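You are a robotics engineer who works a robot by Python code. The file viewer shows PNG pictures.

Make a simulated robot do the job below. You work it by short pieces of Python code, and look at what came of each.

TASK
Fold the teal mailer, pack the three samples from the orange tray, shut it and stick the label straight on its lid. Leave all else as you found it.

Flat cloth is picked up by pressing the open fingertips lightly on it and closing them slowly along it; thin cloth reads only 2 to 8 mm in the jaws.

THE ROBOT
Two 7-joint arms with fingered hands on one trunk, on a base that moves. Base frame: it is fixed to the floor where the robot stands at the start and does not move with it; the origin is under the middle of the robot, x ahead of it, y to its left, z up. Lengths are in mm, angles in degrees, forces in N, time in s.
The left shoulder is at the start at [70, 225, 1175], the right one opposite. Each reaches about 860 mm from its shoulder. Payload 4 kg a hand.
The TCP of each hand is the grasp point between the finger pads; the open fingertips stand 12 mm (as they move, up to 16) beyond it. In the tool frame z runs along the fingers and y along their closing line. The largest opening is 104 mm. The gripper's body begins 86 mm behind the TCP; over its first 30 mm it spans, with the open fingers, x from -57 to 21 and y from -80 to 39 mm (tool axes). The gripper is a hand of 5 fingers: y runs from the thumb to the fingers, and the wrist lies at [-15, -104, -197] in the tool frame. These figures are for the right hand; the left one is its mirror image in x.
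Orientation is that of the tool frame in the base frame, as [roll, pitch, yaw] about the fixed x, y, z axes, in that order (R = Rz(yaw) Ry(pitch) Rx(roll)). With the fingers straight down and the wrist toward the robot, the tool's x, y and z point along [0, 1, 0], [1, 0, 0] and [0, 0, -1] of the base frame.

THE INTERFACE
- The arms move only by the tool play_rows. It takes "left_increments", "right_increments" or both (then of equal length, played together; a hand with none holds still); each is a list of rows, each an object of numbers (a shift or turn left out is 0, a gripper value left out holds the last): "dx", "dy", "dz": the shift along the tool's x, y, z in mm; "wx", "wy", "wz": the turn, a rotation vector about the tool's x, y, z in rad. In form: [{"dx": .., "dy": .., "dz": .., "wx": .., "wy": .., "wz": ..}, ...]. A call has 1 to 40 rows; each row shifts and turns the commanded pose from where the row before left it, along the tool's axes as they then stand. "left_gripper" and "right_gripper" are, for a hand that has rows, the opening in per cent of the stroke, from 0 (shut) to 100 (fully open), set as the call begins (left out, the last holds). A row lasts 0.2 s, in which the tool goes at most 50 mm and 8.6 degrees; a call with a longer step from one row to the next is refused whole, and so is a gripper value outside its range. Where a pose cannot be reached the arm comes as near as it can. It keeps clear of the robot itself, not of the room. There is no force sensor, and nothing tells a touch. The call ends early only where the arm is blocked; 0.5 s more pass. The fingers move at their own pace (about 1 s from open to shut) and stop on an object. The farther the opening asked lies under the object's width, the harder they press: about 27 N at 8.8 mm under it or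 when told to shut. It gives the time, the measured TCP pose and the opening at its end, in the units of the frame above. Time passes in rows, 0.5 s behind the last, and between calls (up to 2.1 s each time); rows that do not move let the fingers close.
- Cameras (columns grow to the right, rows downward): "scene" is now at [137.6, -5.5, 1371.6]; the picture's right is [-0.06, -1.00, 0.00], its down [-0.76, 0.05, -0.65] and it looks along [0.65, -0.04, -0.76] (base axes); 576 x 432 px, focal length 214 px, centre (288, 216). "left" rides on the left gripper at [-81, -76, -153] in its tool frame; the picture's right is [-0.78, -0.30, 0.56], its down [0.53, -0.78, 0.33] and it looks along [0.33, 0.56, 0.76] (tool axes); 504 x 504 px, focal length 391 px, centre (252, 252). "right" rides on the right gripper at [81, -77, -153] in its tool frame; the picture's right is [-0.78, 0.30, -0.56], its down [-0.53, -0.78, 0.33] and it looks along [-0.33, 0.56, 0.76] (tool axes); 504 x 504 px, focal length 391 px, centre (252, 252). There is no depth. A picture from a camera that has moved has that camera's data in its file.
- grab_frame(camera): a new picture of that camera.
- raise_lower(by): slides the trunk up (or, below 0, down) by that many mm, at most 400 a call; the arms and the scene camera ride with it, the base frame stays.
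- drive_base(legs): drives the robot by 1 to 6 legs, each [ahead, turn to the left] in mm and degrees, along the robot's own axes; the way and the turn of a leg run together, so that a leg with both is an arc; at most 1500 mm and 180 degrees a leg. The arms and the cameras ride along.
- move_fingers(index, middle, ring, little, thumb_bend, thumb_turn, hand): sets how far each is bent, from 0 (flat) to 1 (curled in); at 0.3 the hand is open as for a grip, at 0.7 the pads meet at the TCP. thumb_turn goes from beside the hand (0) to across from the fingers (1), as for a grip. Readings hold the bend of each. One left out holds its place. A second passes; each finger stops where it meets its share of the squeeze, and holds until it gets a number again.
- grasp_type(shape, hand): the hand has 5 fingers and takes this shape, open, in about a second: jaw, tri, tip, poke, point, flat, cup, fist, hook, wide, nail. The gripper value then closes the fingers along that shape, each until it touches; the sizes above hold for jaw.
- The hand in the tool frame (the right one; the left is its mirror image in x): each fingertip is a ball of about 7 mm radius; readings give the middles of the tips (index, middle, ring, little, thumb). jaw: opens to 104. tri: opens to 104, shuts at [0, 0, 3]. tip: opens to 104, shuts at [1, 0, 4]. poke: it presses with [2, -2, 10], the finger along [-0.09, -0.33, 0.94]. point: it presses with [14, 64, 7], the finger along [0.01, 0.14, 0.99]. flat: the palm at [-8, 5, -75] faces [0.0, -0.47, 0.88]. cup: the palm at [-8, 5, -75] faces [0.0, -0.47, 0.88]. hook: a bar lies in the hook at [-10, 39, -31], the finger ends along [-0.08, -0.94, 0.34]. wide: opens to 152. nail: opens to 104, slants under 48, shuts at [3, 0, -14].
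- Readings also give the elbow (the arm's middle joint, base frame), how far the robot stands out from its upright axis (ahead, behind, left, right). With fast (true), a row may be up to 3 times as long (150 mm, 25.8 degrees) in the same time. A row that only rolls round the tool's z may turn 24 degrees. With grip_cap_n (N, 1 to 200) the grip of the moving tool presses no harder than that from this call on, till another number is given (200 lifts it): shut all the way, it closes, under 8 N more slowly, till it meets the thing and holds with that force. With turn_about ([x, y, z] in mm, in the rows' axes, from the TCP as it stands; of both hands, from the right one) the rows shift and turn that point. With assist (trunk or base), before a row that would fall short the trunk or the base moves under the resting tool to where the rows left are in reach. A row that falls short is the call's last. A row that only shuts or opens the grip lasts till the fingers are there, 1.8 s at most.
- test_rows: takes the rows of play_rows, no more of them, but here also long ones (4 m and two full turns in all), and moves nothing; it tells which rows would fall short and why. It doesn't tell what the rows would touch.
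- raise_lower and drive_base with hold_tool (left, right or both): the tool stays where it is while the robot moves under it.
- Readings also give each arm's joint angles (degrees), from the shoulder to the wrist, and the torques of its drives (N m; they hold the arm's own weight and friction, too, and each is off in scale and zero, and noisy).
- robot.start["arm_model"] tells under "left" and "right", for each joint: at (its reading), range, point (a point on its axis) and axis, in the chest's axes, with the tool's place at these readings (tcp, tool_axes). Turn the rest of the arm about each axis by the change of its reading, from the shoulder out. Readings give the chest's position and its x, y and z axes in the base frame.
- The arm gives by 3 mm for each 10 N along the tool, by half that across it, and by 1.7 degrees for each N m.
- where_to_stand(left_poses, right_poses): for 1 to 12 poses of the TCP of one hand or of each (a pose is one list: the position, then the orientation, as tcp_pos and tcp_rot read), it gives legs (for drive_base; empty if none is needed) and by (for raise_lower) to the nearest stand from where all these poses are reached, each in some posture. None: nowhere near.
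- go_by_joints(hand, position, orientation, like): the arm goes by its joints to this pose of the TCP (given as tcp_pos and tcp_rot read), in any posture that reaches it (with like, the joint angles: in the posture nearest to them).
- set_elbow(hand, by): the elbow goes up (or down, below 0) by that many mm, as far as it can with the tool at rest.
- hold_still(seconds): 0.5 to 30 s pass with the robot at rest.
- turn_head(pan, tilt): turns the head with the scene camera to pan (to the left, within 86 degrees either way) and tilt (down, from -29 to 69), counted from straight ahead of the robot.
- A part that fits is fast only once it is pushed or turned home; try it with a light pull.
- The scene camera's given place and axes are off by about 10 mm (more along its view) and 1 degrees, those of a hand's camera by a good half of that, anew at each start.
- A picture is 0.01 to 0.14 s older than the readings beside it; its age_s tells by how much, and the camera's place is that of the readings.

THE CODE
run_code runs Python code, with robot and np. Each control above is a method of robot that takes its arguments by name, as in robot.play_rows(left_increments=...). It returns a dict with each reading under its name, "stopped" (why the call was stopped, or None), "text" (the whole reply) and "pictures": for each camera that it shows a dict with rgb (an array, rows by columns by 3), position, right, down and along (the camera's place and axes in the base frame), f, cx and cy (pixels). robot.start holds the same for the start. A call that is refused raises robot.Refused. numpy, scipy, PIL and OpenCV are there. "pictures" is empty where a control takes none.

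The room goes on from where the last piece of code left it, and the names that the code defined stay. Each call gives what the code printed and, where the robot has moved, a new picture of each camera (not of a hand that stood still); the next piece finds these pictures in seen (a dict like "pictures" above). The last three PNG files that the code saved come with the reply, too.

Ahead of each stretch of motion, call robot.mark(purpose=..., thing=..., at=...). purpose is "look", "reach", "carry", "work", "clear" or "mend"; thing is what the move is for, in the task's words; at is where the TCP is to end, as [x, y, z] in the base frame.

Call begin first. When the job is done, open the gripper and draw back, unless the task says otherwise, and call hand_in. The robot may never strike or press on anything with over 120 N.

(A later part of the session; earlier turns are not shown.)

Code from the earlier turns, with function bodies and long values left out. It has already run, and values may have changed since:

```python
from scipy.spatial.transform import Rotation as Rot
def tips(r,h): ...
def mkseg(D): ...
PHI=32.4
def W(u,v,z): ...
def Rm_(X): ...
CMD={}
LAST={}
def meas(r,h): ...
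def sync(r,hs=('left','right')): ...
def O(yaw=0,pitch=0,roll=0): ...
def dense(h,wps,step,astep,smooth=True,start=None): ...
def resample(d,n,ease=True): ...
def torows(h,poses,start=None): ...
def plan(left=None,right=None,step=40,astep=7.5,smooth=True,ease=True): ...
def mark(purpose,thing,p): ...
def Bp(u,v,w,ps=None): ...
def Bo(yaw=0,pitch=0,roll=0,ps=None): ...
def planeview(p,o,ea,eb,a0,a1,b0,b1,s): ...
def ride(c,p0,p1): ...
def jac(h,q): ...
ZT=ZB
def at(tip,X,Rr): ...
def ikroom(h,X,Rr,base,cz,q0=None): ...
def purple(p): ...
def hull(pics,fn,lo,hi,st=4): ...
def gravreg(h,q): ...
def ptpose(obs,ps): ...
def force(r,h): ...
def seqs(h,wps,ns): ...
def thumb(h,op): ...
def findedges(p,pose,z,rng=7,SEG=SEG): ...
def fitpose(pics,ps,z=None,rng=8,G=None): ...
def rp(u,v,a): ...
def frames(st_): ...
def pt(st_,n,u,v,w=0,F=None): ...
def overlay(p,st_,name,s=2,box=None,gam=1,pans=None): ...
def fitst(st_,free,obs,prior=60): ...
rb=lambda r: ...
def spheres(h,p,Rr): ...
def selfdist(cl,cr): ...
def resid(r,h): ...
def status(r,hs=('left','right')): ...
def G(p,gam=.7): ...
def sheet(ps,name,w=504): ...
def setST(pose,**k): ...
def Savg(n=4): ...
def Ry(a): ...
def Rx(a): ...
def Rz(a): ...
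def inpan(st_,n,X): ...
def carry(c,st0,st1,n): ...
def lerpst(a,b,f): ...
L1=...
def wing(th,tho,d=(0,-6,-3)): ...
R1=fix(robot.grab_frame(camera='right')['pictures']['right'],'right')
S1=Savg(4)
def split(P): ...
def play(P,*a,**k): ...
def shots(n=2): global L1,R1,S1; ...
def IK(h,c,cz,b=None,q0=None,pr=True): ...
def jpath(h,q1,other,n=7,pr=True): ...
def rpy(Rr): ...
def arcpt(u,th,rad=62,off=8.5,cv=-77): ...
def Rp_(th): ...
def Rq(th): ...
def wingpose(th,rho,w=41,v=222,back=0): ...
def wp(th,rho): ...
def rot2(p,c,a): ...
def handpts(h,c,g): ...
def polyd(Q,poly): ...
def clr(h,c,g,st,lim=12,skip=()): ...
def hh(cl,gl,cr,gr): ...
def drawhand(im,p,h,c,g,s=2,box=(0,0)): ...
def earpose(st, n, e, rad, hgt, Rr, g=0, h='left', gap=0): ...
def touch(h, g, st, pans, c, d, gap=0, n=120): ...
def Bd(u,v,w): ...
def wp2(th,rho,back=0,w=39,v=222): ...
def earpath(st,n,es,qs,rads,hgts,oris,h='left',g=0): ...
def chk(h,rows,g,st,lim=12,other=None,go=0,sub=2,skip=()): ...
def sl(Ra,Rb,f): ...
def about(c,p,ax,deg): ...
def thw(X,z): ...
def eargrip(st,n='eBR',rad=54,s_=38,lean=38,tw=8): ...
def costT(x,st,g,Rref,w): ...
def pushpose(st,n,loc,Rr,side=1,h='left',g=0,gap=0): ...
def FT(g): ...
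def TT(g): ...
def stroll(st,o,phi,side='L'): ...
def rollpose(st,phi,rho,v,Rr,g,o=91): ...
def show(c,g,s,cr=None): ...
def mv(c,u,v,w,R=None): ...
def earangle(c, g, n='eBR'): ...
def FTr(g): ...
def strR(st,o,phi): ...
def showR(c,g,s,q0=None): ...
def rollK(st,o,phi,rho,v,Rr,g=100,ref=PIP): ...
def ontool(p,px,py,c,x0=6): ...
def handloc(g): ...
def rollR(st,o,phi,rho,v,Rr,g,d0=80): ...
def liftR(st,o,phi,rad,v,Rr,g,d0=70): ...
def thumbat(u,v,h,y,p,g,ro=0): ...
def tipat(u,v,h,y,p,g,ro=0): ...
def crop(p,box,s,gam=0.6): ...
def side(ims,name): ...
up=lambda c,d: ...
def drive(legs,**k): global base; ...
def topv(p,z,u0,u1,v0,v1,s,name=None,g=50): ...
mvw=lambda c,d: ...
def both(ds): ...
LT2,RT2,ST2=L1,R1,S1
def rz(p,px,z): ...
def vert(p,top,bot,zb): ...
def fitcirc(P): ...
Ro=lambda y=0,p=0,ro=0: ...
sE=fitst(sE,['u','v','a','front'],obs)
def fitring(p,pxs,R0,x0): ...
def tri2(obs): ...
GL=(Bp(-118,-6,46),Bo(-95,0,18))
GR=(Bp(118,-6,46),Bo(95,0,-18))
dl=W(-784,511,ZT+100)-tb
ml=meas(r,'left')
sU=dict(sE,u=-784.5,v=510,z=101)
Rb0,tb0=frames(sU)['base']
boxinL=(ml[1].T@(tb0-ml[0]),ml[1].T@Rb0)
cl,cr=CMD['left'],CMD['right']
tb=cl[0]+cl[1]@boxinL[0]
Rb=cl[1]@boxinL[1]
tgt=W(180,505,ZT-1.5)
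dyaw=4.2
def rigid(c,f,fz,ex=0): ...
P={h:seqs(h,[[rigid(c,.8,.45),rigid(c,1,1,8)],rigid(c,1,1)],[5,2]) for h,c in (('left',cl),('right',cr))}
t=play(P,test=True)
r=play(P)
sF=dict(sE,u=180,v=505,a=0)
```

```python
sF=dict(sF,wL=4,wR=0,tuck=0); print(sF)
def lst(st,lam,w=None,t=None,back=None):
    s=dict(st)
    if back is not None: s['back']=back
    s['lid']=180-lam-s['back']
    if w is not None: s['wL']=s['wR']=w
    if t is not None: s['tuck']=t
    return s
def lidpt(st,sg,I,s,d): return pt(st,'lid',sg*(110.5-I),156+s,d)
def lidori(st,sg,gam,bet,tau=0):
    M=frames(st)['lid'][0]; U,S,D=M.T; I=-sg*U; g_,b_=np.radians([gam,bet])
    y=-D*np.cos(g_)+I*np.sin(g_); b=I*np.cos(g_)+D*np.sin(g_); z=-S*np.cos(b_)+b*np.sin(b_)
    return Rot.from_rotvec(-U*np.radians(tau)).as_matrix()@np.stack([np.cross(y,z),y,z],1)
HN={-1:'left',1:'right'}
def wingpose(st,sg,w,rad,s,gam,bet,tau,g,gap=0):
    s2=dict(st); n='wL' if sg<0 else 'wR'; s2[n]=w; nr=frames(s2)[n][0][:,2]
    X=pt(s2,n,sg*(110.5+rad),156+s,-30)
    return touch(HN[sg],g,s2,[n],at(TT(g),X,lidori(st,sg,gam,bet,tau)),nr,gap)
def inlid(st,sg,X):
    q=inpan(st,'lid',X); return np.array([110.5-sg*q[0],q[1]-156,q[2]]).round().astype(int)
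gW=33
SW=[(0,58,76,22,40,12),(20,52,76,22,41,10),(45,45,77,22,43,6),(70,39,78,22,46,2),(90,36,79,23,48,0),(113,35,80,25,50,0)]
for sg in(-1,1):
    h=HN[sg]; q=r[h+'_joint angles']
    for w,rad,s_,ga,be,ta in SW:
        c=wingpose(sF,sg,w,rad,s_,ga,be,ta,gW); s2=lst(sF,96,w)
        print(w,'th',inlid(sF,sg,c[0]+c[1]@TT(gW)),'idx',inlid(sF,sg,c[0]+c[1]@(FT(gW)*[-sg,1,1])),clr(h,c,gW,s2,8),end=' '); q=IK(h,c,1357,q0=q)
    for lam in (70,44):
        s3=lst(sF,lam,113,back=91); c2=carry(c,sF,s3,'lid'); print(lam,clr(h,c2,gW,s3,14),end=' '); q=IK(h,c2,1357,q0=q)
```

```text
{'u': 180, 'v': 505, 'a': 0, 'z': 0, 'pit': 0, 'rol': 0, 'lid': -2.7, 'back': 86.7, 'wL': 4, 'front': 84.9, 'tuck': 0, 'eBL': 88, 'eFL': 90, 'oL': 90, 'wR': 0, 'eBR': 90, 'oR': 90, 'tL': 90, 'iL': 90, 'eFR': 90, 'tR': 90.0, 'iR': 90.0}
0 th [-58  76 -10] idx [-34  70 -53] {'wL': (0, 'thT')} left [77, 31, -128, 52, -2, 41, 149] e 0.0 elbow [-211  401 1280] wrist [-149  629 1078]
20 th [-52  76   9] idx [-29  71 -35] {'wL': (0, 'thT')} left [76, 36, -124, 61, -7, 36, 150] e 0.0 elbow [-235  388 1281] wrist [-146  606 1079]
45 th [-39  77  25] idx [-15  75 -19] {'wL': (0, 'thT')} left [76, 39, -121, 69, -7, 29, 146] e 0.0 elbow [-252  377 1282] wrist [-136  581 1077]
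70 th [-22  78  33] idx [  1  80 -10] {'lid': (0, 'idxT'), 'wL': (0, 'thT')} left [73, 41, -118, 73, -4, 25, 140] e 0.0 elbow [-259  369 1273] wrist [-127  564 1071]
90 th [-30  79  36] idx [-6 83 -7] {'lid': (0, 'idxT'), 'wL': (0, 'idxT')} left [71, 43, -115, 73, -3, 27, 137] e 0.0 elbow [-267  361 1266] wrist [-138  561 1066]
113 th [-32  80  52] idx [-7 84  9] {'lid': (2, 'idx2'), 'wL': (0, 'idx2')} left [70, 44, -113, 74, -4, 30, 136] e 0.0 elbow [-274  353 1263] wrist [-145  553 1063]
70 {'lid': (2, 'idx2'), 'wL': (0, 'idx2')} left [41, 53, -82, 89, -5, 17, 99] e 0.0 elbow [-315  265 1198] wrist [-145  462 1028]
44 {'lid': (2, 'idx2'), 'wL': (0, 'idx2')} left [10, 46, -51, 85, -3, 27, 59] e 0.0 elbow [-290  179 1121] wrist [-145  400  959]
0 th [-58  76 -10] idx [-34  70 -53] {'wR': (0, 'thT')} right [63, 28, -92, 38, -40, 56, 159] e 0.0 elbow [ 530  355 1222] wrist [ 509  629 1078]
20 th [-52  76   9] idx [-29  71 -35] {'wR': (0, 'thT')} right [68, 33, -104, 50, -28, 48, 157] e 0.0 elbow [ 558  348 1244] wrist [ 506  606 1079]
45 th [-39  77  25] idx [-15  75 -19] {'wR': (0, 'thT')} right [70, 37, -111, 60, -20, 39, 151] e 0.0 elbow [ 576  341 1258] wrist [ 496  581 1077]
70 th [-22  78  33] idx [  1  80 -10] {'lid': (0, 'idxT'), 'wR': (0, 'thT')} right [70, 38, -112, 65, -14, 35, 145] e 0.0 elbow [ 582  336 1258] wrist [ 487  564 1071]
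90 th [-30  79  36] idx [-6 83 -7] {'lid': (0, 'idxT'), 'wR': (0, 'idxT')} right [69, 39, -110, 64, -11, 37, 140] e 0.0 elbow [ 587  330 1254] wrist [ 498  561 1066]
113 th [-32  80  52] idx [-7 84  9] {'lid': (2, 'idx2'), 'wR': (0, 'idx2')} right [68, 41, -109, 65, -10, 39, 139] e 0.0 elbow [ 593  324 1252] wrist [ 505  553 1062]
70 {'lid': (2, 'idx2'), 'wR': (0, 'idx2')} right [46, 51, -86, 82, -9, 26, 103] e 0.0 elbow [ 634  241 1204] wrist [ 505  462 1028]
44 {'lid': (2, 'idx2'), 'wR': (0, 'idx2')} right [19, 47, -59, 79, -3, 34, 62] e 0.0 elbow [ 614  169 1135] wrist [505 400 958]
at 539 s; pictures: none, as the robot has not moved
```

```python
def wingpose(st,sg,w,rad,s,gam,bet,tau,g,gap=0):
    s2=dict(st); n='wL' if sg<0 else 'wR'; s2[n]=w
    return at(TT(g),pt(s2,n,sg*(110.5+rad),156+s,-9-gap),lidori(st,sg,gam,bet,tau))
SW=[(0,58,76,18,30,14),(20,52,76,18,31,12),(45,45,77,18,33,8),(70,38,78,18,36,3),(90,35,79,20,39,0),(113,34,80,24,42,0)]
gW=34
for sg in(-1,1):
    h=HN[sg]; q=r[h+'_joint angles']
    for w,rad,s_,ga,be,ta in SW:
        c=wingpose(sF,sg,w,rad,s_,ga,be,ta,gW); s2=lst(sF,96,w)
        print(w,'th',inlid(sF,sg,c[0]+c[1]@TT(gW)),'idx',inlid(sF,sg,c[0]+c[1]@(FT(gW)*[sg,1,1])),clr(h,c,gW,s2,12),end=' '); q=IK(h,c,1357,q0=q)
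    for lam in (70,46):
        s3=lst(sF,lam,113,back=91); c2=carry(c,sF,s3,'lid'); print(lam,clr(h,c2,gW,s3,14),end=' '); q=IK(h,c2,1357,q0=q)
print('red cloth pts',[tri2([(S1,a),(ST2,b)])[0] for a,b in []])
print([rz(S1,px,z).round().astype(int).tolist() for px,z in [((357,160),1030),((357,160),1000),((343,218),783),((357,236),783),((345,132),1030),((338,152),950)]])
```

```text
0 th [-58  76  -9] idx [-47  60 -56] {'wL': (-1, 'thT')} left [86, 28, -140, 61, -4, 31, 156] e 0.1 elbow [-200  414 1321] wrist [-121  623 1105]
20 th [-52  76   9] idx [-41  62 -38] {'wL': (-1, 'thT')} left [87, 32, -137, 69, -8, 25, 157] e 0.0 elbow [-220  405 1326] wrist [-118  599 1105]
45 th [-38  77  25] idx [-27  66 -23] {'wL': (-1, 'thT')} left [87, 35, -137, 77, -4, 17, 151] e 0.0 elbow [-233  398 1330] wrist [-109  572 1104]
70 th [-21  78  33] idx [-10  71 -16] {'lid': (4, 'idxT'), 'wL': (-1, 'thT')} left [85, 38, -132, 82, 1, 11, 141] e 0.0 elbow [-246  389 1320] wrist [-101  552 1099]
90 th [-9 79 35] idx [  5  74 -14] {'lid': (0, 'idxT'), 'wL': (-1, 'thT')} left [81, 39, -127, 81, 3, 12, 135] e 0.0 elbow [-251  383 1304] wrist [ -97  549 1091]
113 th [ 5 80 35] idx [ 22  75 -13] {'lid': (-1, 'idxT'), 'wL': (-1, 'thT')} left [78, 37, -124, 77, 1, 19, 135] e 0.0 elbow [-241  387 1291] wrist [ -91  562 1083]
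70 {'lid': (-1, 'idxT'), 'wL': (-1, 'thT')} left [46, 50, -86, 94, -15, 1, 108] e 0.0 elbow [-301  287 1199] wrist [ -91  461 1050]
46 {'lid': (-1, 'idxT'), 'wL': (-1, 'thT')} left [48, 49, -105, 94, -95, -34, 169] e 0.1 elbow [-295  292 1196] wrist [-91 394 985]
0 th [-58  76  -9] idx [-47  60 -56] {'wR': (-1, 'thT')} right [73, 30, -111, 51, -38, 44, 168] e 0.1 elbow [ 545  365 1266] wrist [ 481  623 1105]
20 th [-52  76   9] idx [-41  62 -38] {'wR': (-1, 'thT')} right [79, 33, -123, 60, -26, 35, 163] e 0.0 elbow [ 557  365 1293] wrist [ 478  599 1105]
45 th [-38  77  25] idx [-27  66 -23] {'wR': (-1, 'thT')} right [83, 35, -128, 69, -18, 26, 157] e 0.0 elbow [ 569  360 1308] wrist [ 469  572 1104]
70 th [-21  78  33] idx [-10  71 -16] {'lid': (4, 'idxT'), 'wR': (-1, 'thT')} right [82, 37, -127, 75, -11, 20, 148] e 0.0 elbow [ 578  353 1306] wrist [ 461  552 1099]
90 th [-9 79 35] idx [  5  74 -14] {'lid': (0, 'idxT'), 'wR': (-1, 'thT')} right [79, 37, -123, 75, -8, 21, 142] e 0.0 elbow [ 581  349 1294] wrist [ 457  549 1091]
113 th [ 5 80 35] idx [ 22  75 -13] {'lid': (-1, 'idxT'), 'wR': (-1, 'thT')} right [76, 35, -120, 70, -8, 27, 140] e 0.0 elbow [ 570  353 1279] wrist [ 451  562 1083]
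70 {'lid': (-1, 'idxT'), 'wR': (-1, 'thT')} right [50, 49, -89, 89, -16, 10, 109] e 0.0 elbow [ 626  258 1208] wrist [ 451  461 1050]
46 {'lid': (-1, 'idxT'), 'wR': (-1, 'thT')} right [12, 42, -49, 89, -19, 18, 70] e 0.0 elbow [ 595  150 1112] wrist [451 394 985]
red cloth pts []
[[516, 597, 1030], [537, 623, 1000], [492, 528, 783], [512, 438, 783], [535, 739, 1030], [519, 728, 950]]
at 539 s; pictures: none, as the robot has not moved
```

```python
cl,cr=CMD['left'],CMD['right']
TL=at(FT(40),Bp(-104,-14,99),Bo(-90,0,0)); TR=at(FTr(40),Bp(104,-14,99),Bo(90,0,0))
P={'left':[cl]+seqs('left',[[up(cl,40),TL]],[4]),'right':[cr]+seqs('right',[[up(cr,40),TR]],[4])}
mark('clear','side walls of the teal mailer',TR[0])
r=play(P,lg=40,rg=40); shots()
side([crop(L1,(165,55,315,205),5),crop(R1,(200,50,350,200),5)],'b.png'); overlay(L1,sF,'a.png',2,None,0.7,['base','front','back','lid','wR','tR','tL'])
```

```text
t 542.6 stopped None chest z 1357.4 tilt [0.0002 0.0001]
  left room [ 44.8 495.8 886.4] err [-3.4 -1.2  0.5] aerr [-0.1 -0.1  0. ] F [ 0.1  0.6 -0.2] open 42.6 elbow [-202  414 1343] q [90, 28, -147, 89, 4, 16, 66]
  right room [314.6 496.8 886.8] err [ 2.8 -0.2  0.9] aerr [0.1 0.2 0.2] F [-0.3  0.  -0.4] open 42.4 elbow [ 601  299 1223] q [58, 43, -92, 84, -74, 44, 111]
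at 543 s; pictures: scene, right, left, b.png, a.png
```

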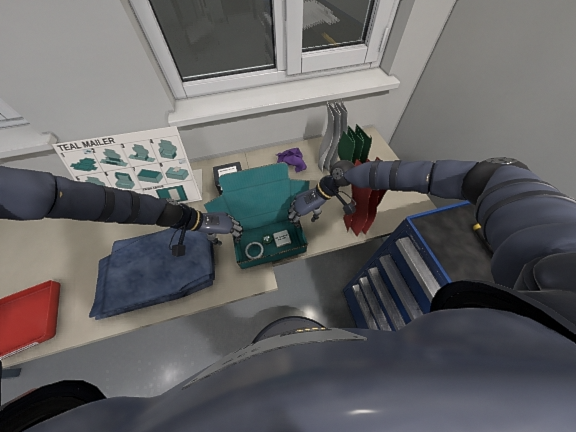

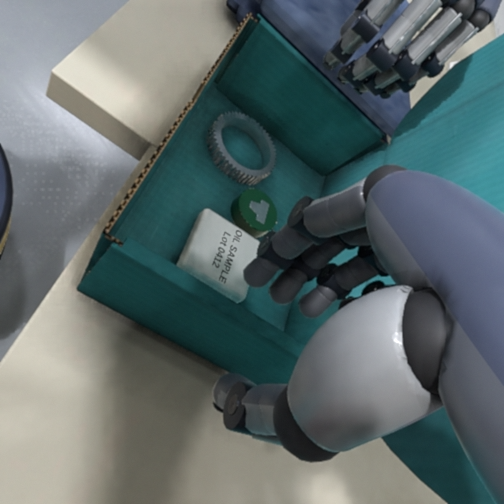

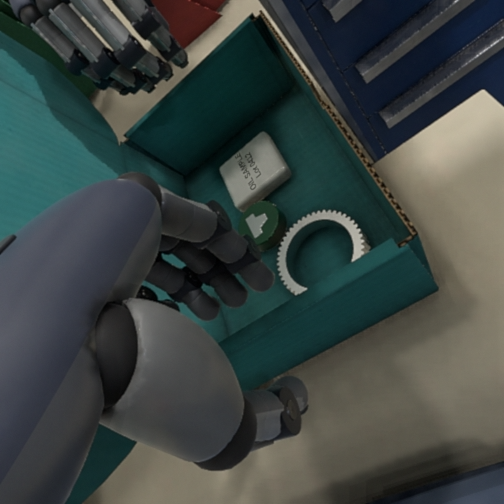

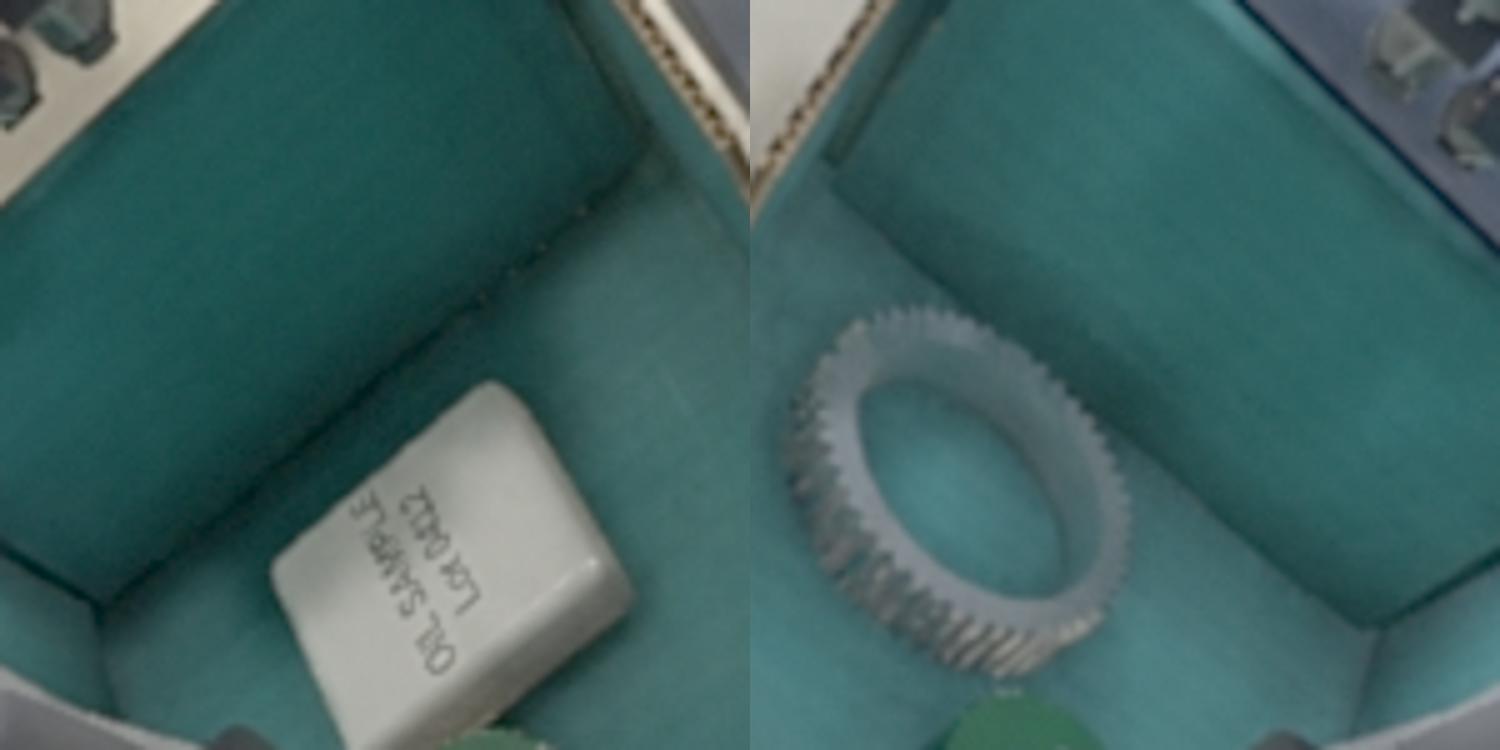

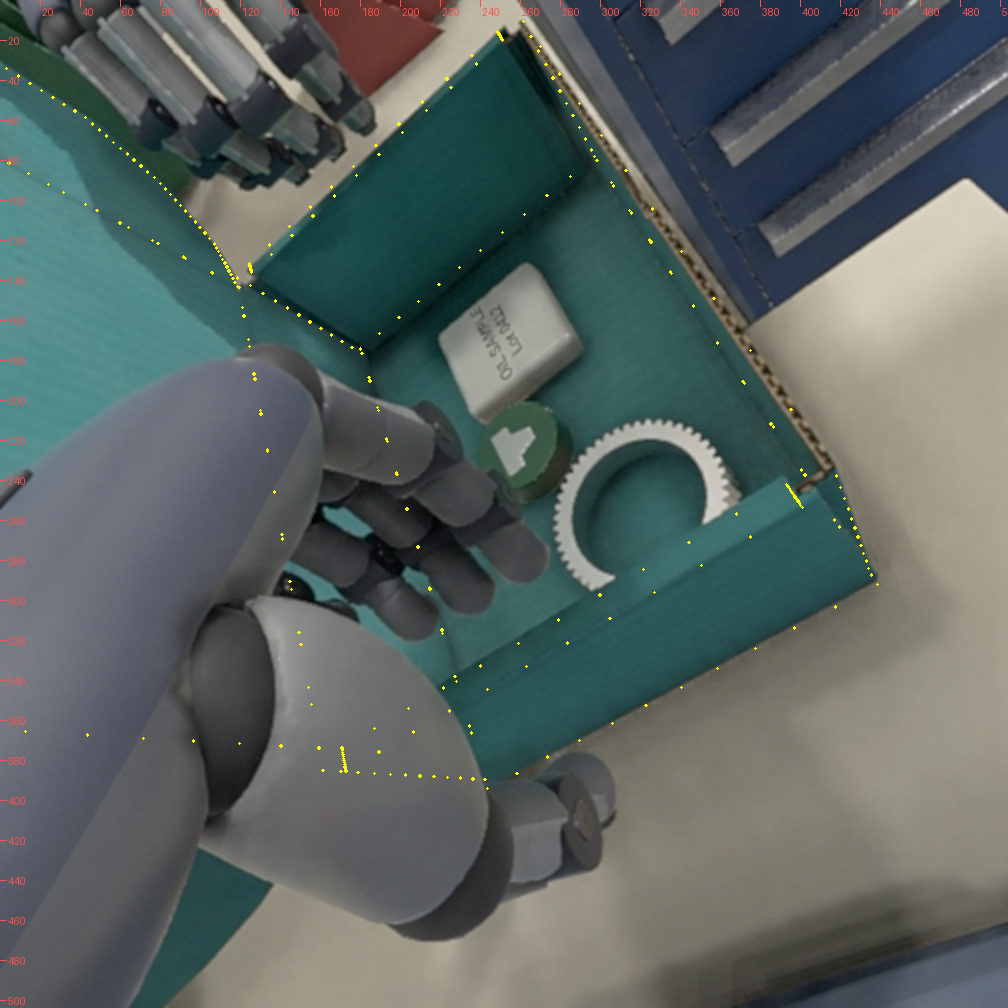

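```python
obs=[(R1,('base',122.5,-78,-1.5),(78,289)),(R1,('front',117.5,-153,0),(105,233)),(R1,('front',-117.5,-153,0),(251,16)),(L1,('front',-117.5,-153,0),(415,234)),(L1,('front',117.5,-153,0),(262,12)),(L1,('lid',110.5,156,0),(119,143)),(R1,('lid',-110.5,156,0),(388,143)),(S1,('wR',177,275,0),(309,180.5)),(S1,('wL',-177,275,0),(203.5,204.5))]
sF=fitst(sF,['u','v','a','front','back','lid'],obs); pose=np.array([*W(sF['u'],sF['v'],0)[:2],sF['a']+PHI]); lam0=180-sF['back']-sF['lid']; print(lam0)
P={}; WP={}
for sg in(-1,1):
    h=HN[sg]; c0=CMD[h]; w0=4 if sg<0 else 0
    WP[h]=[wingpose(sF,sg,max(w,w0),rad,s_,ga,be,ta,gW) for w,rad,s_,ga,be,ta in SW]
    A=wingpose(sF,sg,w0,58,76,18,30,14,gW,gap=7)
    wps=[(Bp(sg*185,5,128),sl(c0[1],A[1],.35)),(Bp(sg*222,75,158),sl(c0[1],A[1],.8)),(A[0]+Bd(sg*42,16,8),A[1]),(A[0]+Bd(sg*8,8,2),A[1]),A]
    P[h]=seqs(h,[wps],[12]); chk(h,P[h],gW,sF,16)
t=play(P,test=True)
t=play({h:P[h]+WP[h] for h in P},test=True)
```

```text
{'u': 179.8, 'v': 507.4, 'a': 0.0, 'front': 83.1, 'back': 89.4, 'lid': -6.5} res [-0.5  4.8  0.3  0.7  0.7 -1.9  3.6  4.4 -0.2 -0.7  1.5 -0.1  0.   2.7
  0.2 -0.3 -0.   0.2]
97.1
0 [-141   -8  109] {'tL': (13, 'midT'), 'iL': (15, 'midT')}  wrist [ -68  516 1086]
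1 [-162   -2  118] {}  wrist [ -94  523 1091]
2 [-183    5  127] {'wL': (3, 'lit0')}  wrist [-121  529 1097]
3 [-194   23  136] {'wL': (-4, 'lit0')}  wrist [-137  546 1102]
4 [-205   42  144] {'wL': (-2, 'idx0')}  wrist [-152  563 1108]
5 [-215   62  152] {'wL': (-4, 'idx1')}  wrist [-167  579 1114]
6 [-220   83  158] {'wL': (11, 'idx2')}  wrist [-175  596 1117]
7 [-214  106  157] {}  wrist [-171  616 1115]
8 [-208  129  156] {}  wrist [-166  636 1113]
9 [-194  137  153] {}  wrist [-152  643 1110]
10 [-172  130  149] {'wL': (13, 'thT')}  wrist [-130  636 1106]
11 [-164  124  147] {'wL': (6, 'thT')}  wrist [-122  630 1104]
0 [142  -8 109] {'tR': (13, 'idxT'), 'iR': (15, 'idxT')}  wrist [ 428  516 1086]
1 [163  -1 118] {}  wrist [ 455  523 1092]
2 [183   6 127] {'wR': (7, 'lit0')}  wrist [ 481  530 1097]
3 [195  24 136] {'wR': (0, 'lit0')}  wrist [ 498  547 1103]
4 [206  44 145] {'wR': (0, 'ring1')}  wrist [ 513  564 1108]
5 [216  64 153] {'wR': (-2, 'idx1')}  wrist [ 528  580 1114]
6 [219  85 158] {'wR': (11, 'idx2')}  wrist [ 534  598 1117]
7 [214 109 156] {}  wrist [ 530  619 1114]
8 [208 132 155] {}  wrist [ 525  639 1112]
9 [193 141 153] {}  wrist [ 511  647 1109]
10 [171 135 149] {'wR': (12, 'thT')}  wrist [ 489  641 1105]
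11 [163 128 147] {'wR': (6, 'thT')}  wrist [ 481  634 1103]
18 rows: every row is in reach
left fingertips at the last pose, as now bent (base frame): [[568.0, 324.0, 920.0], [561.0, 337.0, 911.0], [556.0, 351.0, 905.0], [554.0, 370.0, 904.0], [514.0, 317.0, 937.0]]
right fingertips at the last pose, as now bent (base frame): [[731.0, 75.0, 919.0], [741.0, 63.0, 910.0], [750.0, 52.0, 902.0], [767.0, 42.0, 904.0], [702.0, 28.0, 935.0]]
24 rows: every row is in reach
left fingertips at the last pose, as now bent (base frame): [[566.0, 242.0, 943.0], [563.0, 254.0, 931.0], [560.0, 268.0, 923.0], [560.0, 287.0, 920.0], [509.0, 239.0, 946.0]]
right fingertips at the last pose, as now bent (base frame): [[653.0, 105.0, 942.0], [663.0, 97.0, 931.0], [674.0, 88.0, 921.0], [691.0, 79.0, 920.0], [627.0, 54.0, 945.0]]
at 543 s; pictures: scene
```

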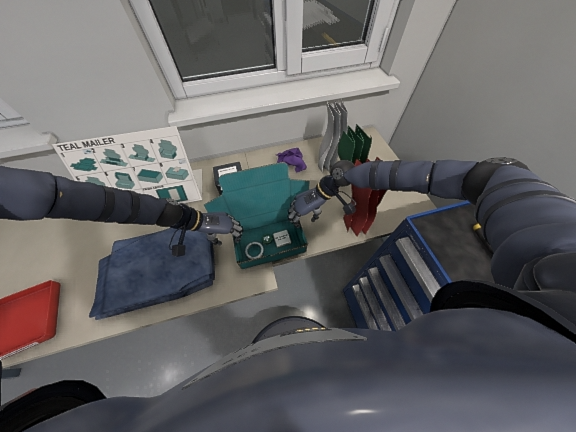

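```python
P={}; AA={}
for sg in(-1,1):
    h=HN[sg]; c0=CMD[h]; w0=4 if sg<0 else 0
    A=wingpose(sF,sg,w0,58,76,18,30,14,gW,gap=7); AA[h]=A
    wps=[(Bp(sg*205,-16,126),sl(c0[1],A[1],.3)),(Bp(sg*236,40,152),sl(c0[1],A[1],.7)),(A[0]+Bd(sg*50,14,8),A[1]),(A[0]+Bd(sg*10,9,2),A[1]),A]
    P[h]=seqs(h,[wps],[12]); chk(h,P[h],gW,sF,14)
t=play(P,test=True); assert 'short' not in t['text']
```

```text
0 [-143  -11  108] {'tL': (13, 'midT')}  wrist [ -70  512 1085]
1 [-170  -13  116] {}  wrist [-100  511 1090]
2 [-196  -15  124] {}  wrist [-131  509 1095]
3 [-213   -1  133] {}  wrist [-154  523 1101]
4 [-226   21  143] {}  wrist [-172  542 1108]
5 [-235   45  152] {}  wrist [-186  561 1113]
6 [-229   71  153] {}  wrist [-183  585 1113]
7 [-223   98  154] {}  wrist [-179  609 1112]
8 [-217  125  155] {}  wrist [-174  633 1112]
9 [-199  136  153] {}  wrist [-158  642 1110]
10 [-173  131  149] {'wL': (14, 'thT')}  wrist [-131  637 1106]
11 [-164  124  147] {'wL': (6, 'thT')}  wrist [-122  630 1104]
0 [144 -11 108] {'tR': (13, 'idxT')}  wrist [ 430  512 1085]
1 [171 -13 116] {}  wrist [ 461  511 1090]
2 [198 -15 124] {}  wrist [ 492  509 1095]
3 [214   0 134] {}  wrist [ 515  524 1102]
4 [227  23 144] {}  wrist [ 533  543 1108]
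5 [234  47 152] {}  wrist [ 546  563 1113]
6 [228  74 153] {}  wrist [ 542  588 1112]
7 [222 101 154] {}  wrist [ 538  612 1112]
8 [216 128 155] {}  wrist [ 533  636 1111]
9 [199 140 153] {}  wrist [ 517  646 1109]
10 [172 135 149] {'wR': (13, 'thT')}  wrist [ 490  641 1105]
11 [163 128 147] {'wR': (6, 'thT')}  wrist [ 481  634 1103]
17 rows: every row is in reach
left fingertips at the last pose, as now bent (base frame): [[568.0, 324.0, 920.0], [562.0, 336.0, 911.0], [556.0, 351.0, 905.0], [555.0, 370.0, 904.0], [514.0, 317.0, 937.0]]
right fingertips at the last pose, as now bent (base frame): [[731.0, 75.0, 919.0], [740.0, 63.0, 910.0], [750.0, 52.0, 902.0], [767.0, 42.0, 904.0], [702.0, 28.0, 935.0]]
at 543 s; pictures: scene
```

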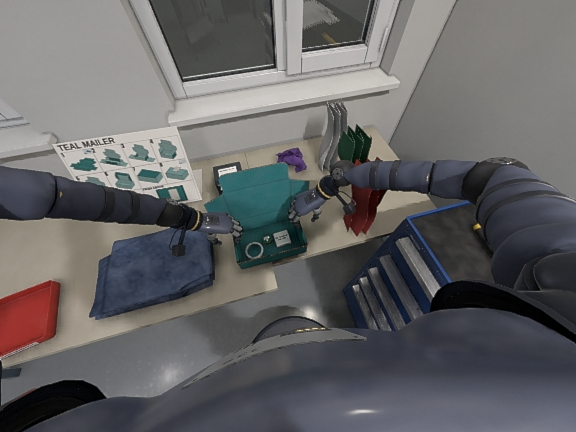

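```python
sync(r); P={}
for sg in(-1,1):
    h=HN[sg]; c0=CMD[h]; A=AA[h]
    wps=[(Bp(sg*205,-16,126),sl(c0[1],A[1],.3)),(Bp(sg*236,40,152),sl(c0[1],A[1],.7)),(A[0]+Bd(sg*50,14,8),A[1]),(A[0]+Bd(sg*10,9,2),A[1]),A]
    P[h]=seqs(h,[wps],[12])
mark('reach','lid wings of the teal mailer',AA['right'][0])
r=play(P,lg=gW,rg=gW)
for h in P: print([inlid(sF,-1 if h=='left' else 1,x).tolist() for x in tips(r,h)])
P={h:seqs(h,[WP[h][:3]],[5]) for h in WP}
mark('work','lid wings of the teal mailer',WP['right'][-1][0])
r=play(P); shots(); s_=lst(sF,lam0,45); overlay(S1,s_,'a.png',5,(170,120,370,280)); overlay(L1,s_,'b.png',2,None,0.7,['lid','wL','wR','tuck','tL','tR','front']); overlay(R1,s_,'c.png',2,None,0.7,['lid','wL','wR','tuck','tL','tR','front'])
for h in P: print([inlid(sF,-1 if h=='left' else 1,x).tolist() for x in tips(r,h)])
```

```text
t 546.7 stopped None chest z 1355.9 tilt [0.0001 0.0003]
  left room [ 18.2 631.8 930.3] err [2.  0.6 1.9] aerr [ 0.1 -0.1  0.2] F [ 0.3  1.2 -0.7] open 33.6 elbow [-196  416 1316] q [85, 27, -139, 58, -6, 33, 158]
  right room [341.3 636.  926.8] err [-1.1  0.8 -1.1] aerr [-0.1 -0.2 -0.3] F [-0.5  0.1 -0.4] open 33.7 elbow [ 536  359 1236] q [66, 29, -93, 45, -56, 51, 173]
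[[-36, 70, -58], [-51, 60, -60], [-66, 55, -65], [-83, 55, -73], [-58, 79, -12]]
[[-36, 66, -62], [-51, 58, -65], [-68, 51, -69], [-84, 53, -78], [-57, 76, -17]]
t 548.2 stopped None chest z 1356.3 tilt [0.0002 0.0001]
  left room [ 38.1 596.1 937.4] err [1.3 1.4 0.9] aerr [0.2 0.4 0.2] F [-0.7  1.1 -0. ] open 33.8 elbow [-232  399 1331] q [87, 34, -137, 76, -7, 18, 154]
  right room [322.9 593.6 934.9] err [ 0.1 -1.1 -1.6] aerr [-0.3  0.1 -0.1] F [-1.5  1.1 -1.6] open 33.3 elbow [ 580  343 1273] q [74, 38, -111, 68, -42, 32, 172]
[[-17, 75, -22], [-31, 65, -25], [-46, 60, -30], [-63, 60, -38], [-37, 78, 23]]
[[-18, 71, -19], [-32, 63, -23], [-48, 56, -28], [-65, 58, -37], [-39, 76, 26]]
at 548 s; pictures: scene, right, left, a.png, b.png, c.png
```

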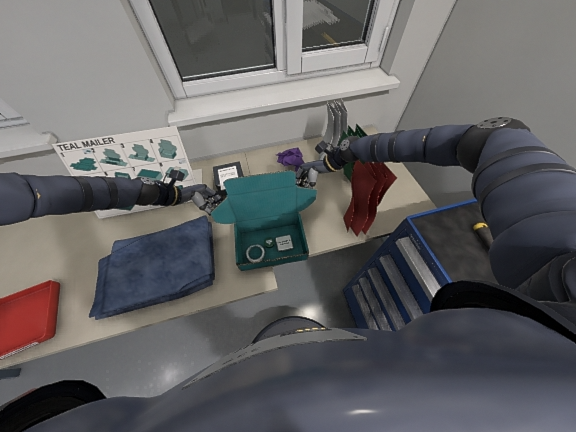

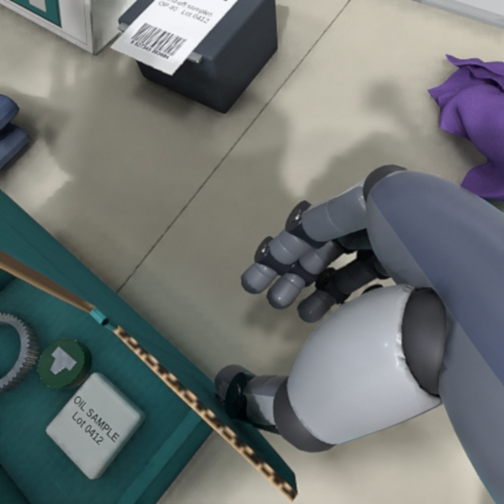

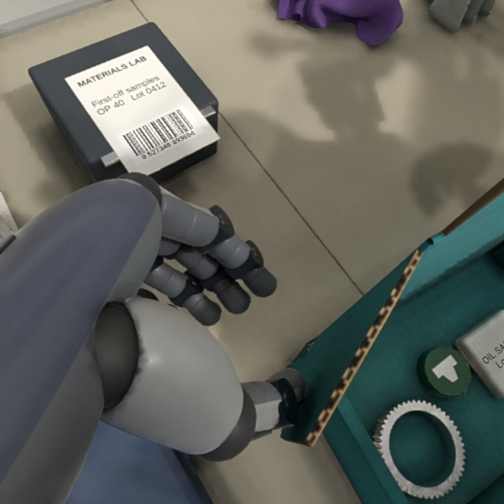

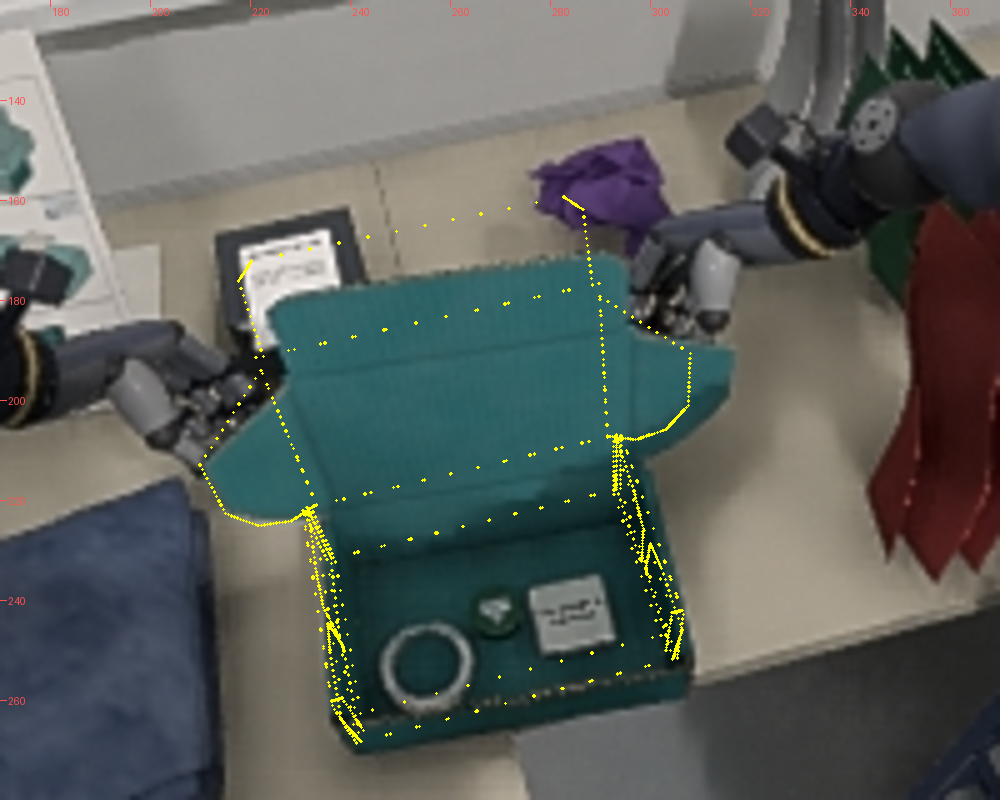

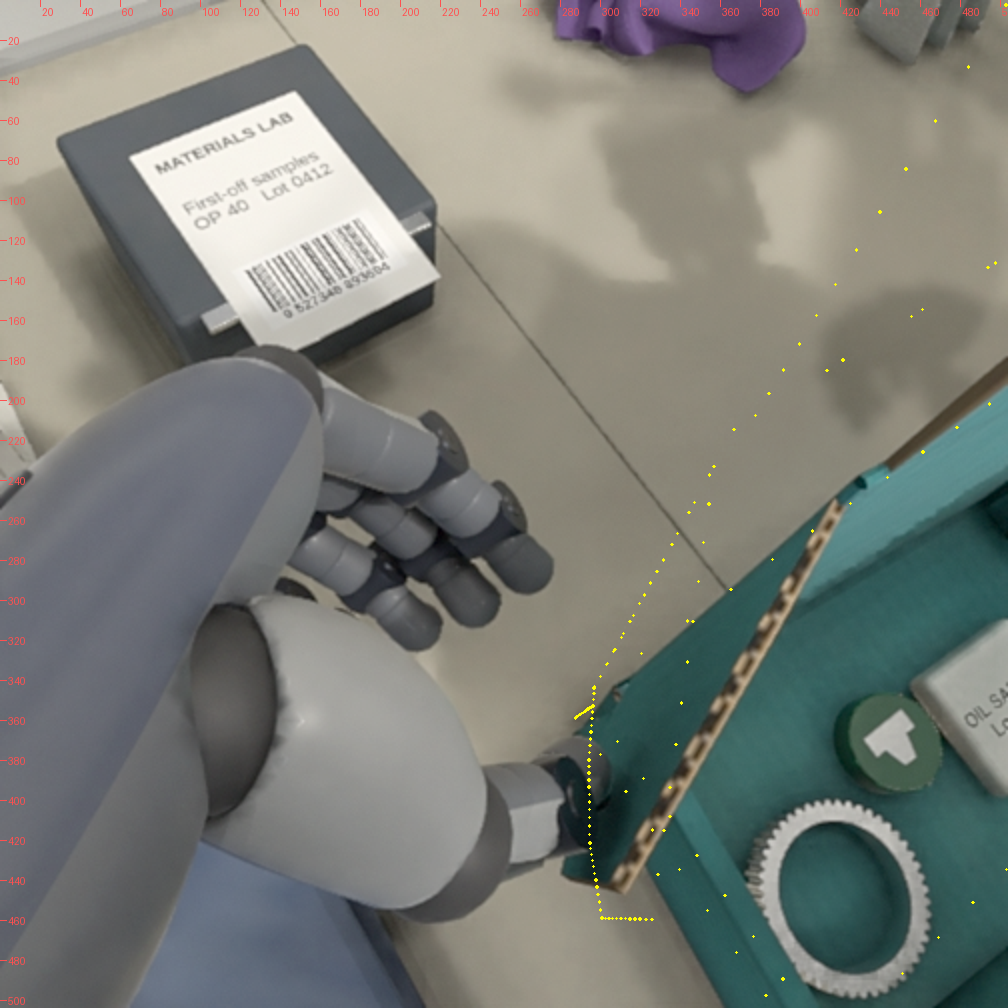

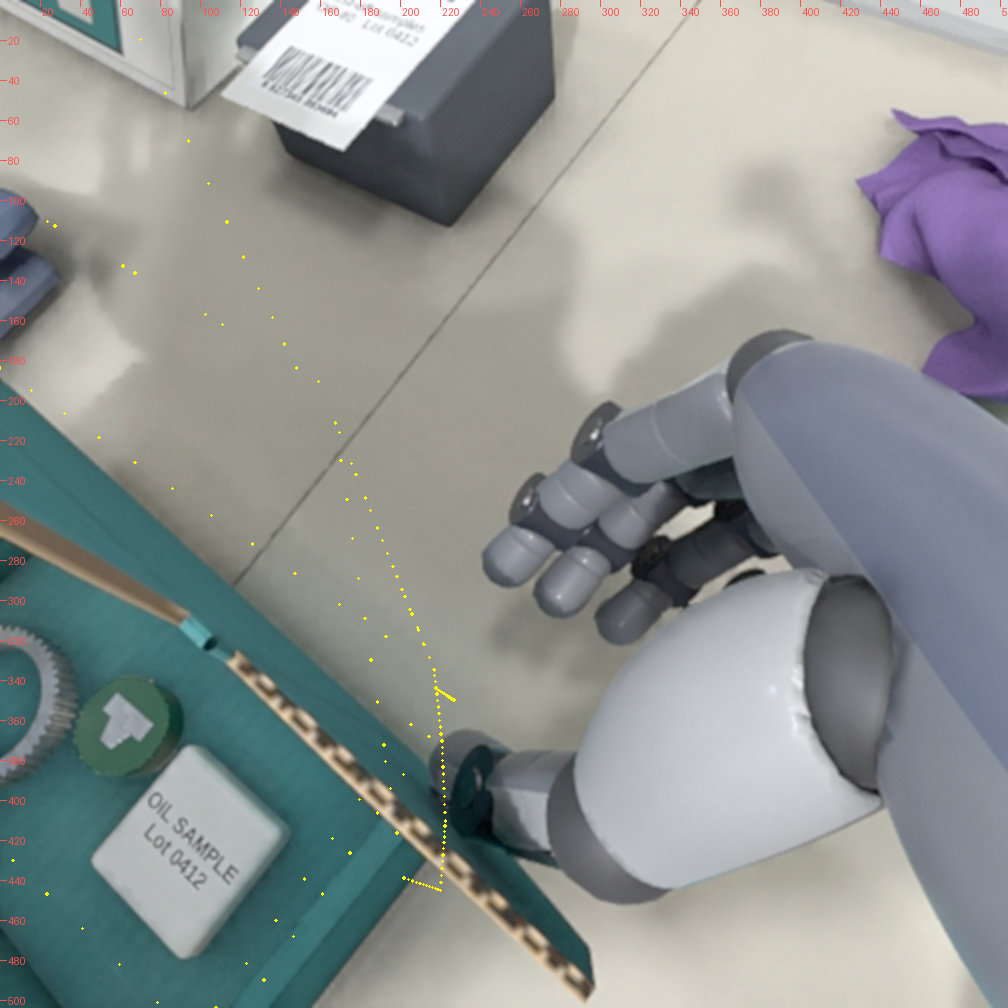

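```python
LLab,RLab2=L1,R1
s0=dict(sF,v=497,a=-4,lid=3,wL=25,wR=10)
obs=[(S1,('base',-122.5,-78,-1.5),(241.5,270.5)),(S1,('base',122.5,-78,-1.5),(307.5,259)),(S1,('front',117.5,-153,0),(307.5,253.5)),(S1,('front',-117.5,-153,0),(236.5,264)),(S1,('wR',177,275,0),(317,190)),(S1,('wL',-177,275,0),(211,212.5)),(S1,('lid',110.5,308,0),(294.5,185.5)),(S1,('lid',-110.5,308,0),(227.5,194.5)),
(L1,('wL',-177,275,0),(310,445)),(L1,('wL',-110.5,297,0),(420,250)),(L1,('lid',-110.5,308,0),(432,240)),(R1,('wR',177,275,0),(295,499)),(R1,('wR',110.5,297,0),(116,329)),(R1,('lid',110.5,308,0),(104,320))]
s1=fitst(s0,['u','v','a','back','lid','wL','wR'],obs)
overlay(S1,s1,'a.png',5,(170,120,370,280)); overlay(L1,s1,'b.png',2,None,0.7,['lid','wL','tuck','tL','back']); overlay(R1,s1,'c.png',2,None,0.7,['lid','wR','tuck','tR','back'])
```

```text
{'u': 183.8, 'v': 492.5, 'a': -5.8, 'back': 95.1, 'lid': -10.7, 'wL': 29.1, 'wR': 0.4} res [-1.3 -0.6 -0.5 -0.1 -0.1 -0.2  0.5  0.8 -0.4 -0.7 -1.3 -0.4  2.3 -0.8
 -1.5  0.1 -0.2  0.5 -2.8  1.4  1.2 -5.   0.4  0.3  1.5  1.2 -1.1 -0.9]
at 548 s; pictures: a.png, b.png, c.png
```

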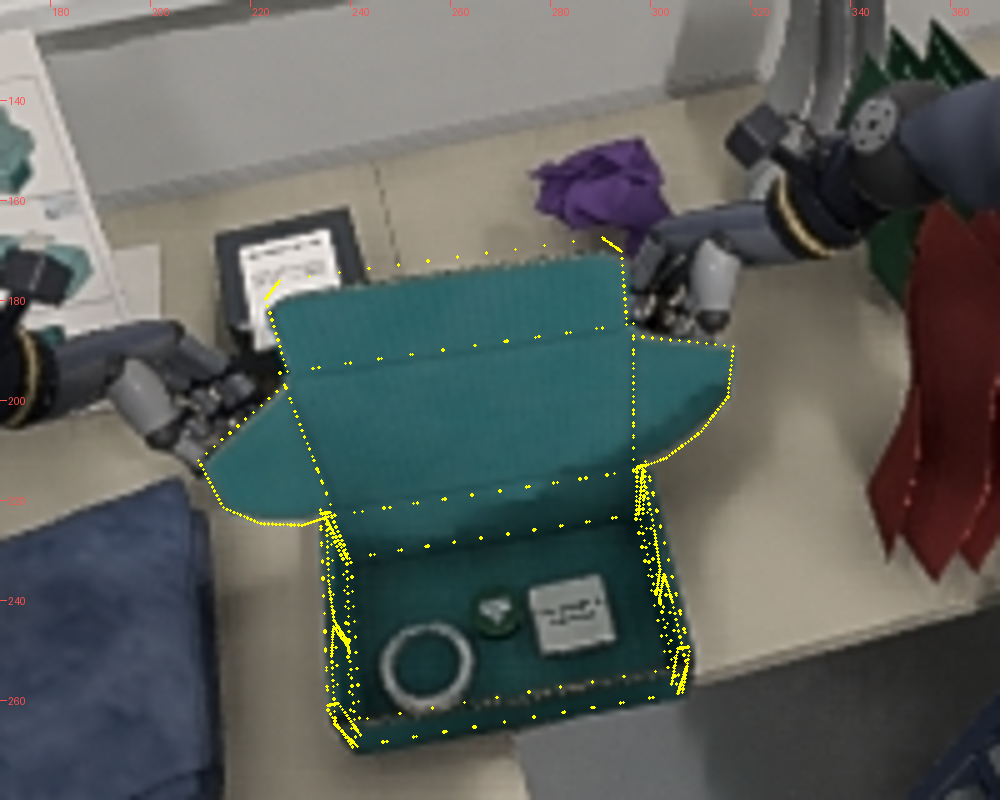

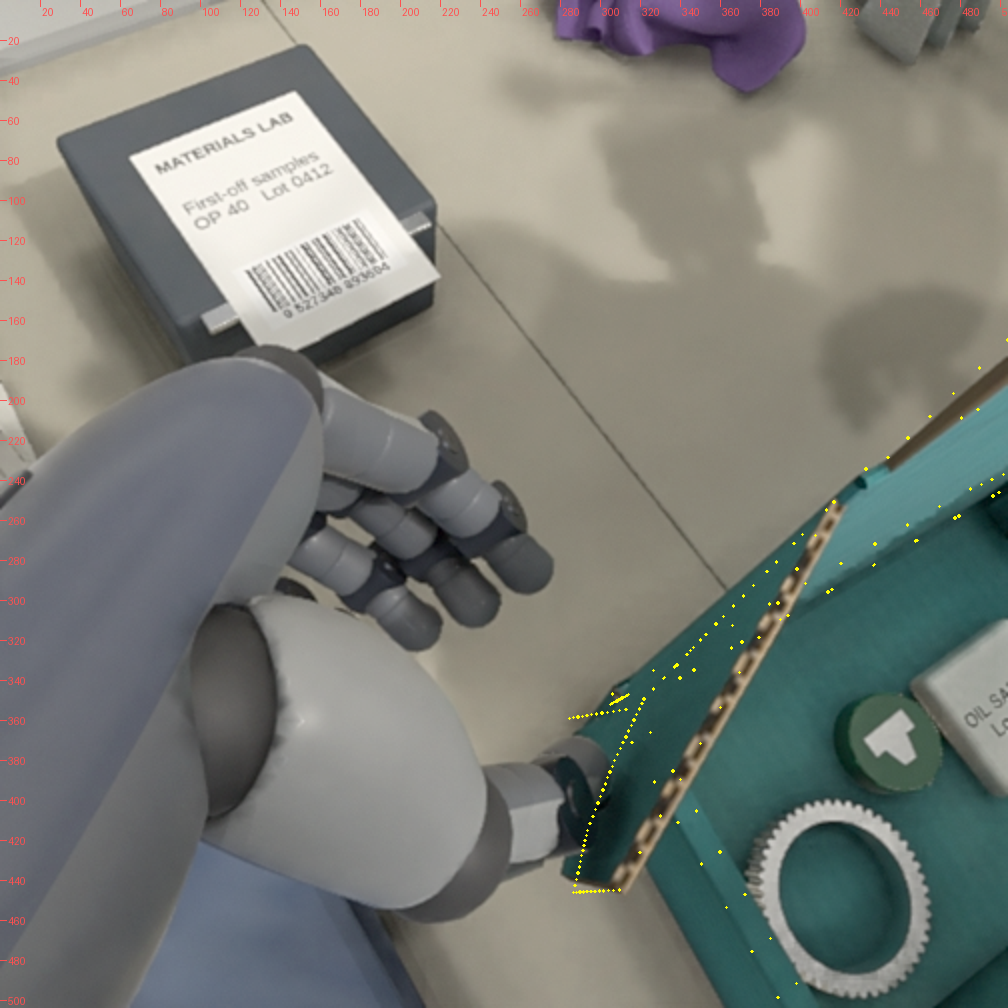

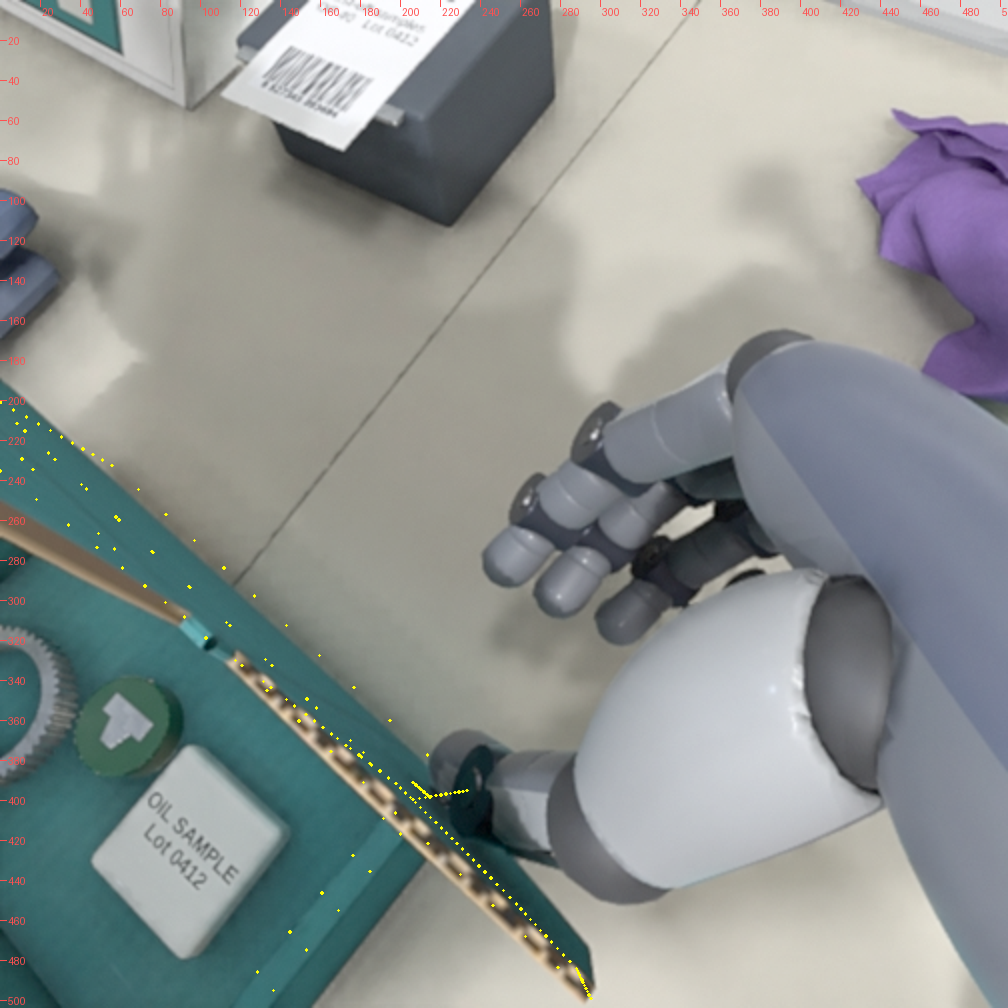

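```python
shots()
overlay(S1,s1,'ov.png',s=5,box=(170,120,370,280))
side([crop(L1,(0,0,504,504),1.6,0.7),crop(R1,(0,0,504,504),1.6,0.7)],'hands.png')
status(LAST['r'])
```

```text
t 548.2 stopped None chest z 1356.3 tilt [0.0002 0.0001]
  left room [ 38.1 596.1 937.4] err [1.3 1.4 0.9] aerr [0.2 0.4 0.2] F [-0.7  1.1 -0. ] open 33.8 elbow [-232  399 1331] q [87, 34, -137, 76, -7, 18, 154]
  right room [322.9 593.6 934.9] err [ 0.1 -1.1 -1.6] aerr [-0.3  0.1 -0.1] F [-1.5  1.1 -1.6] open 33.3 elbow [ 580  343 1273] q [74, 38, -111, 68, -42, 32, 172]
at 548 s; pictures: ov.png, hands.png
```

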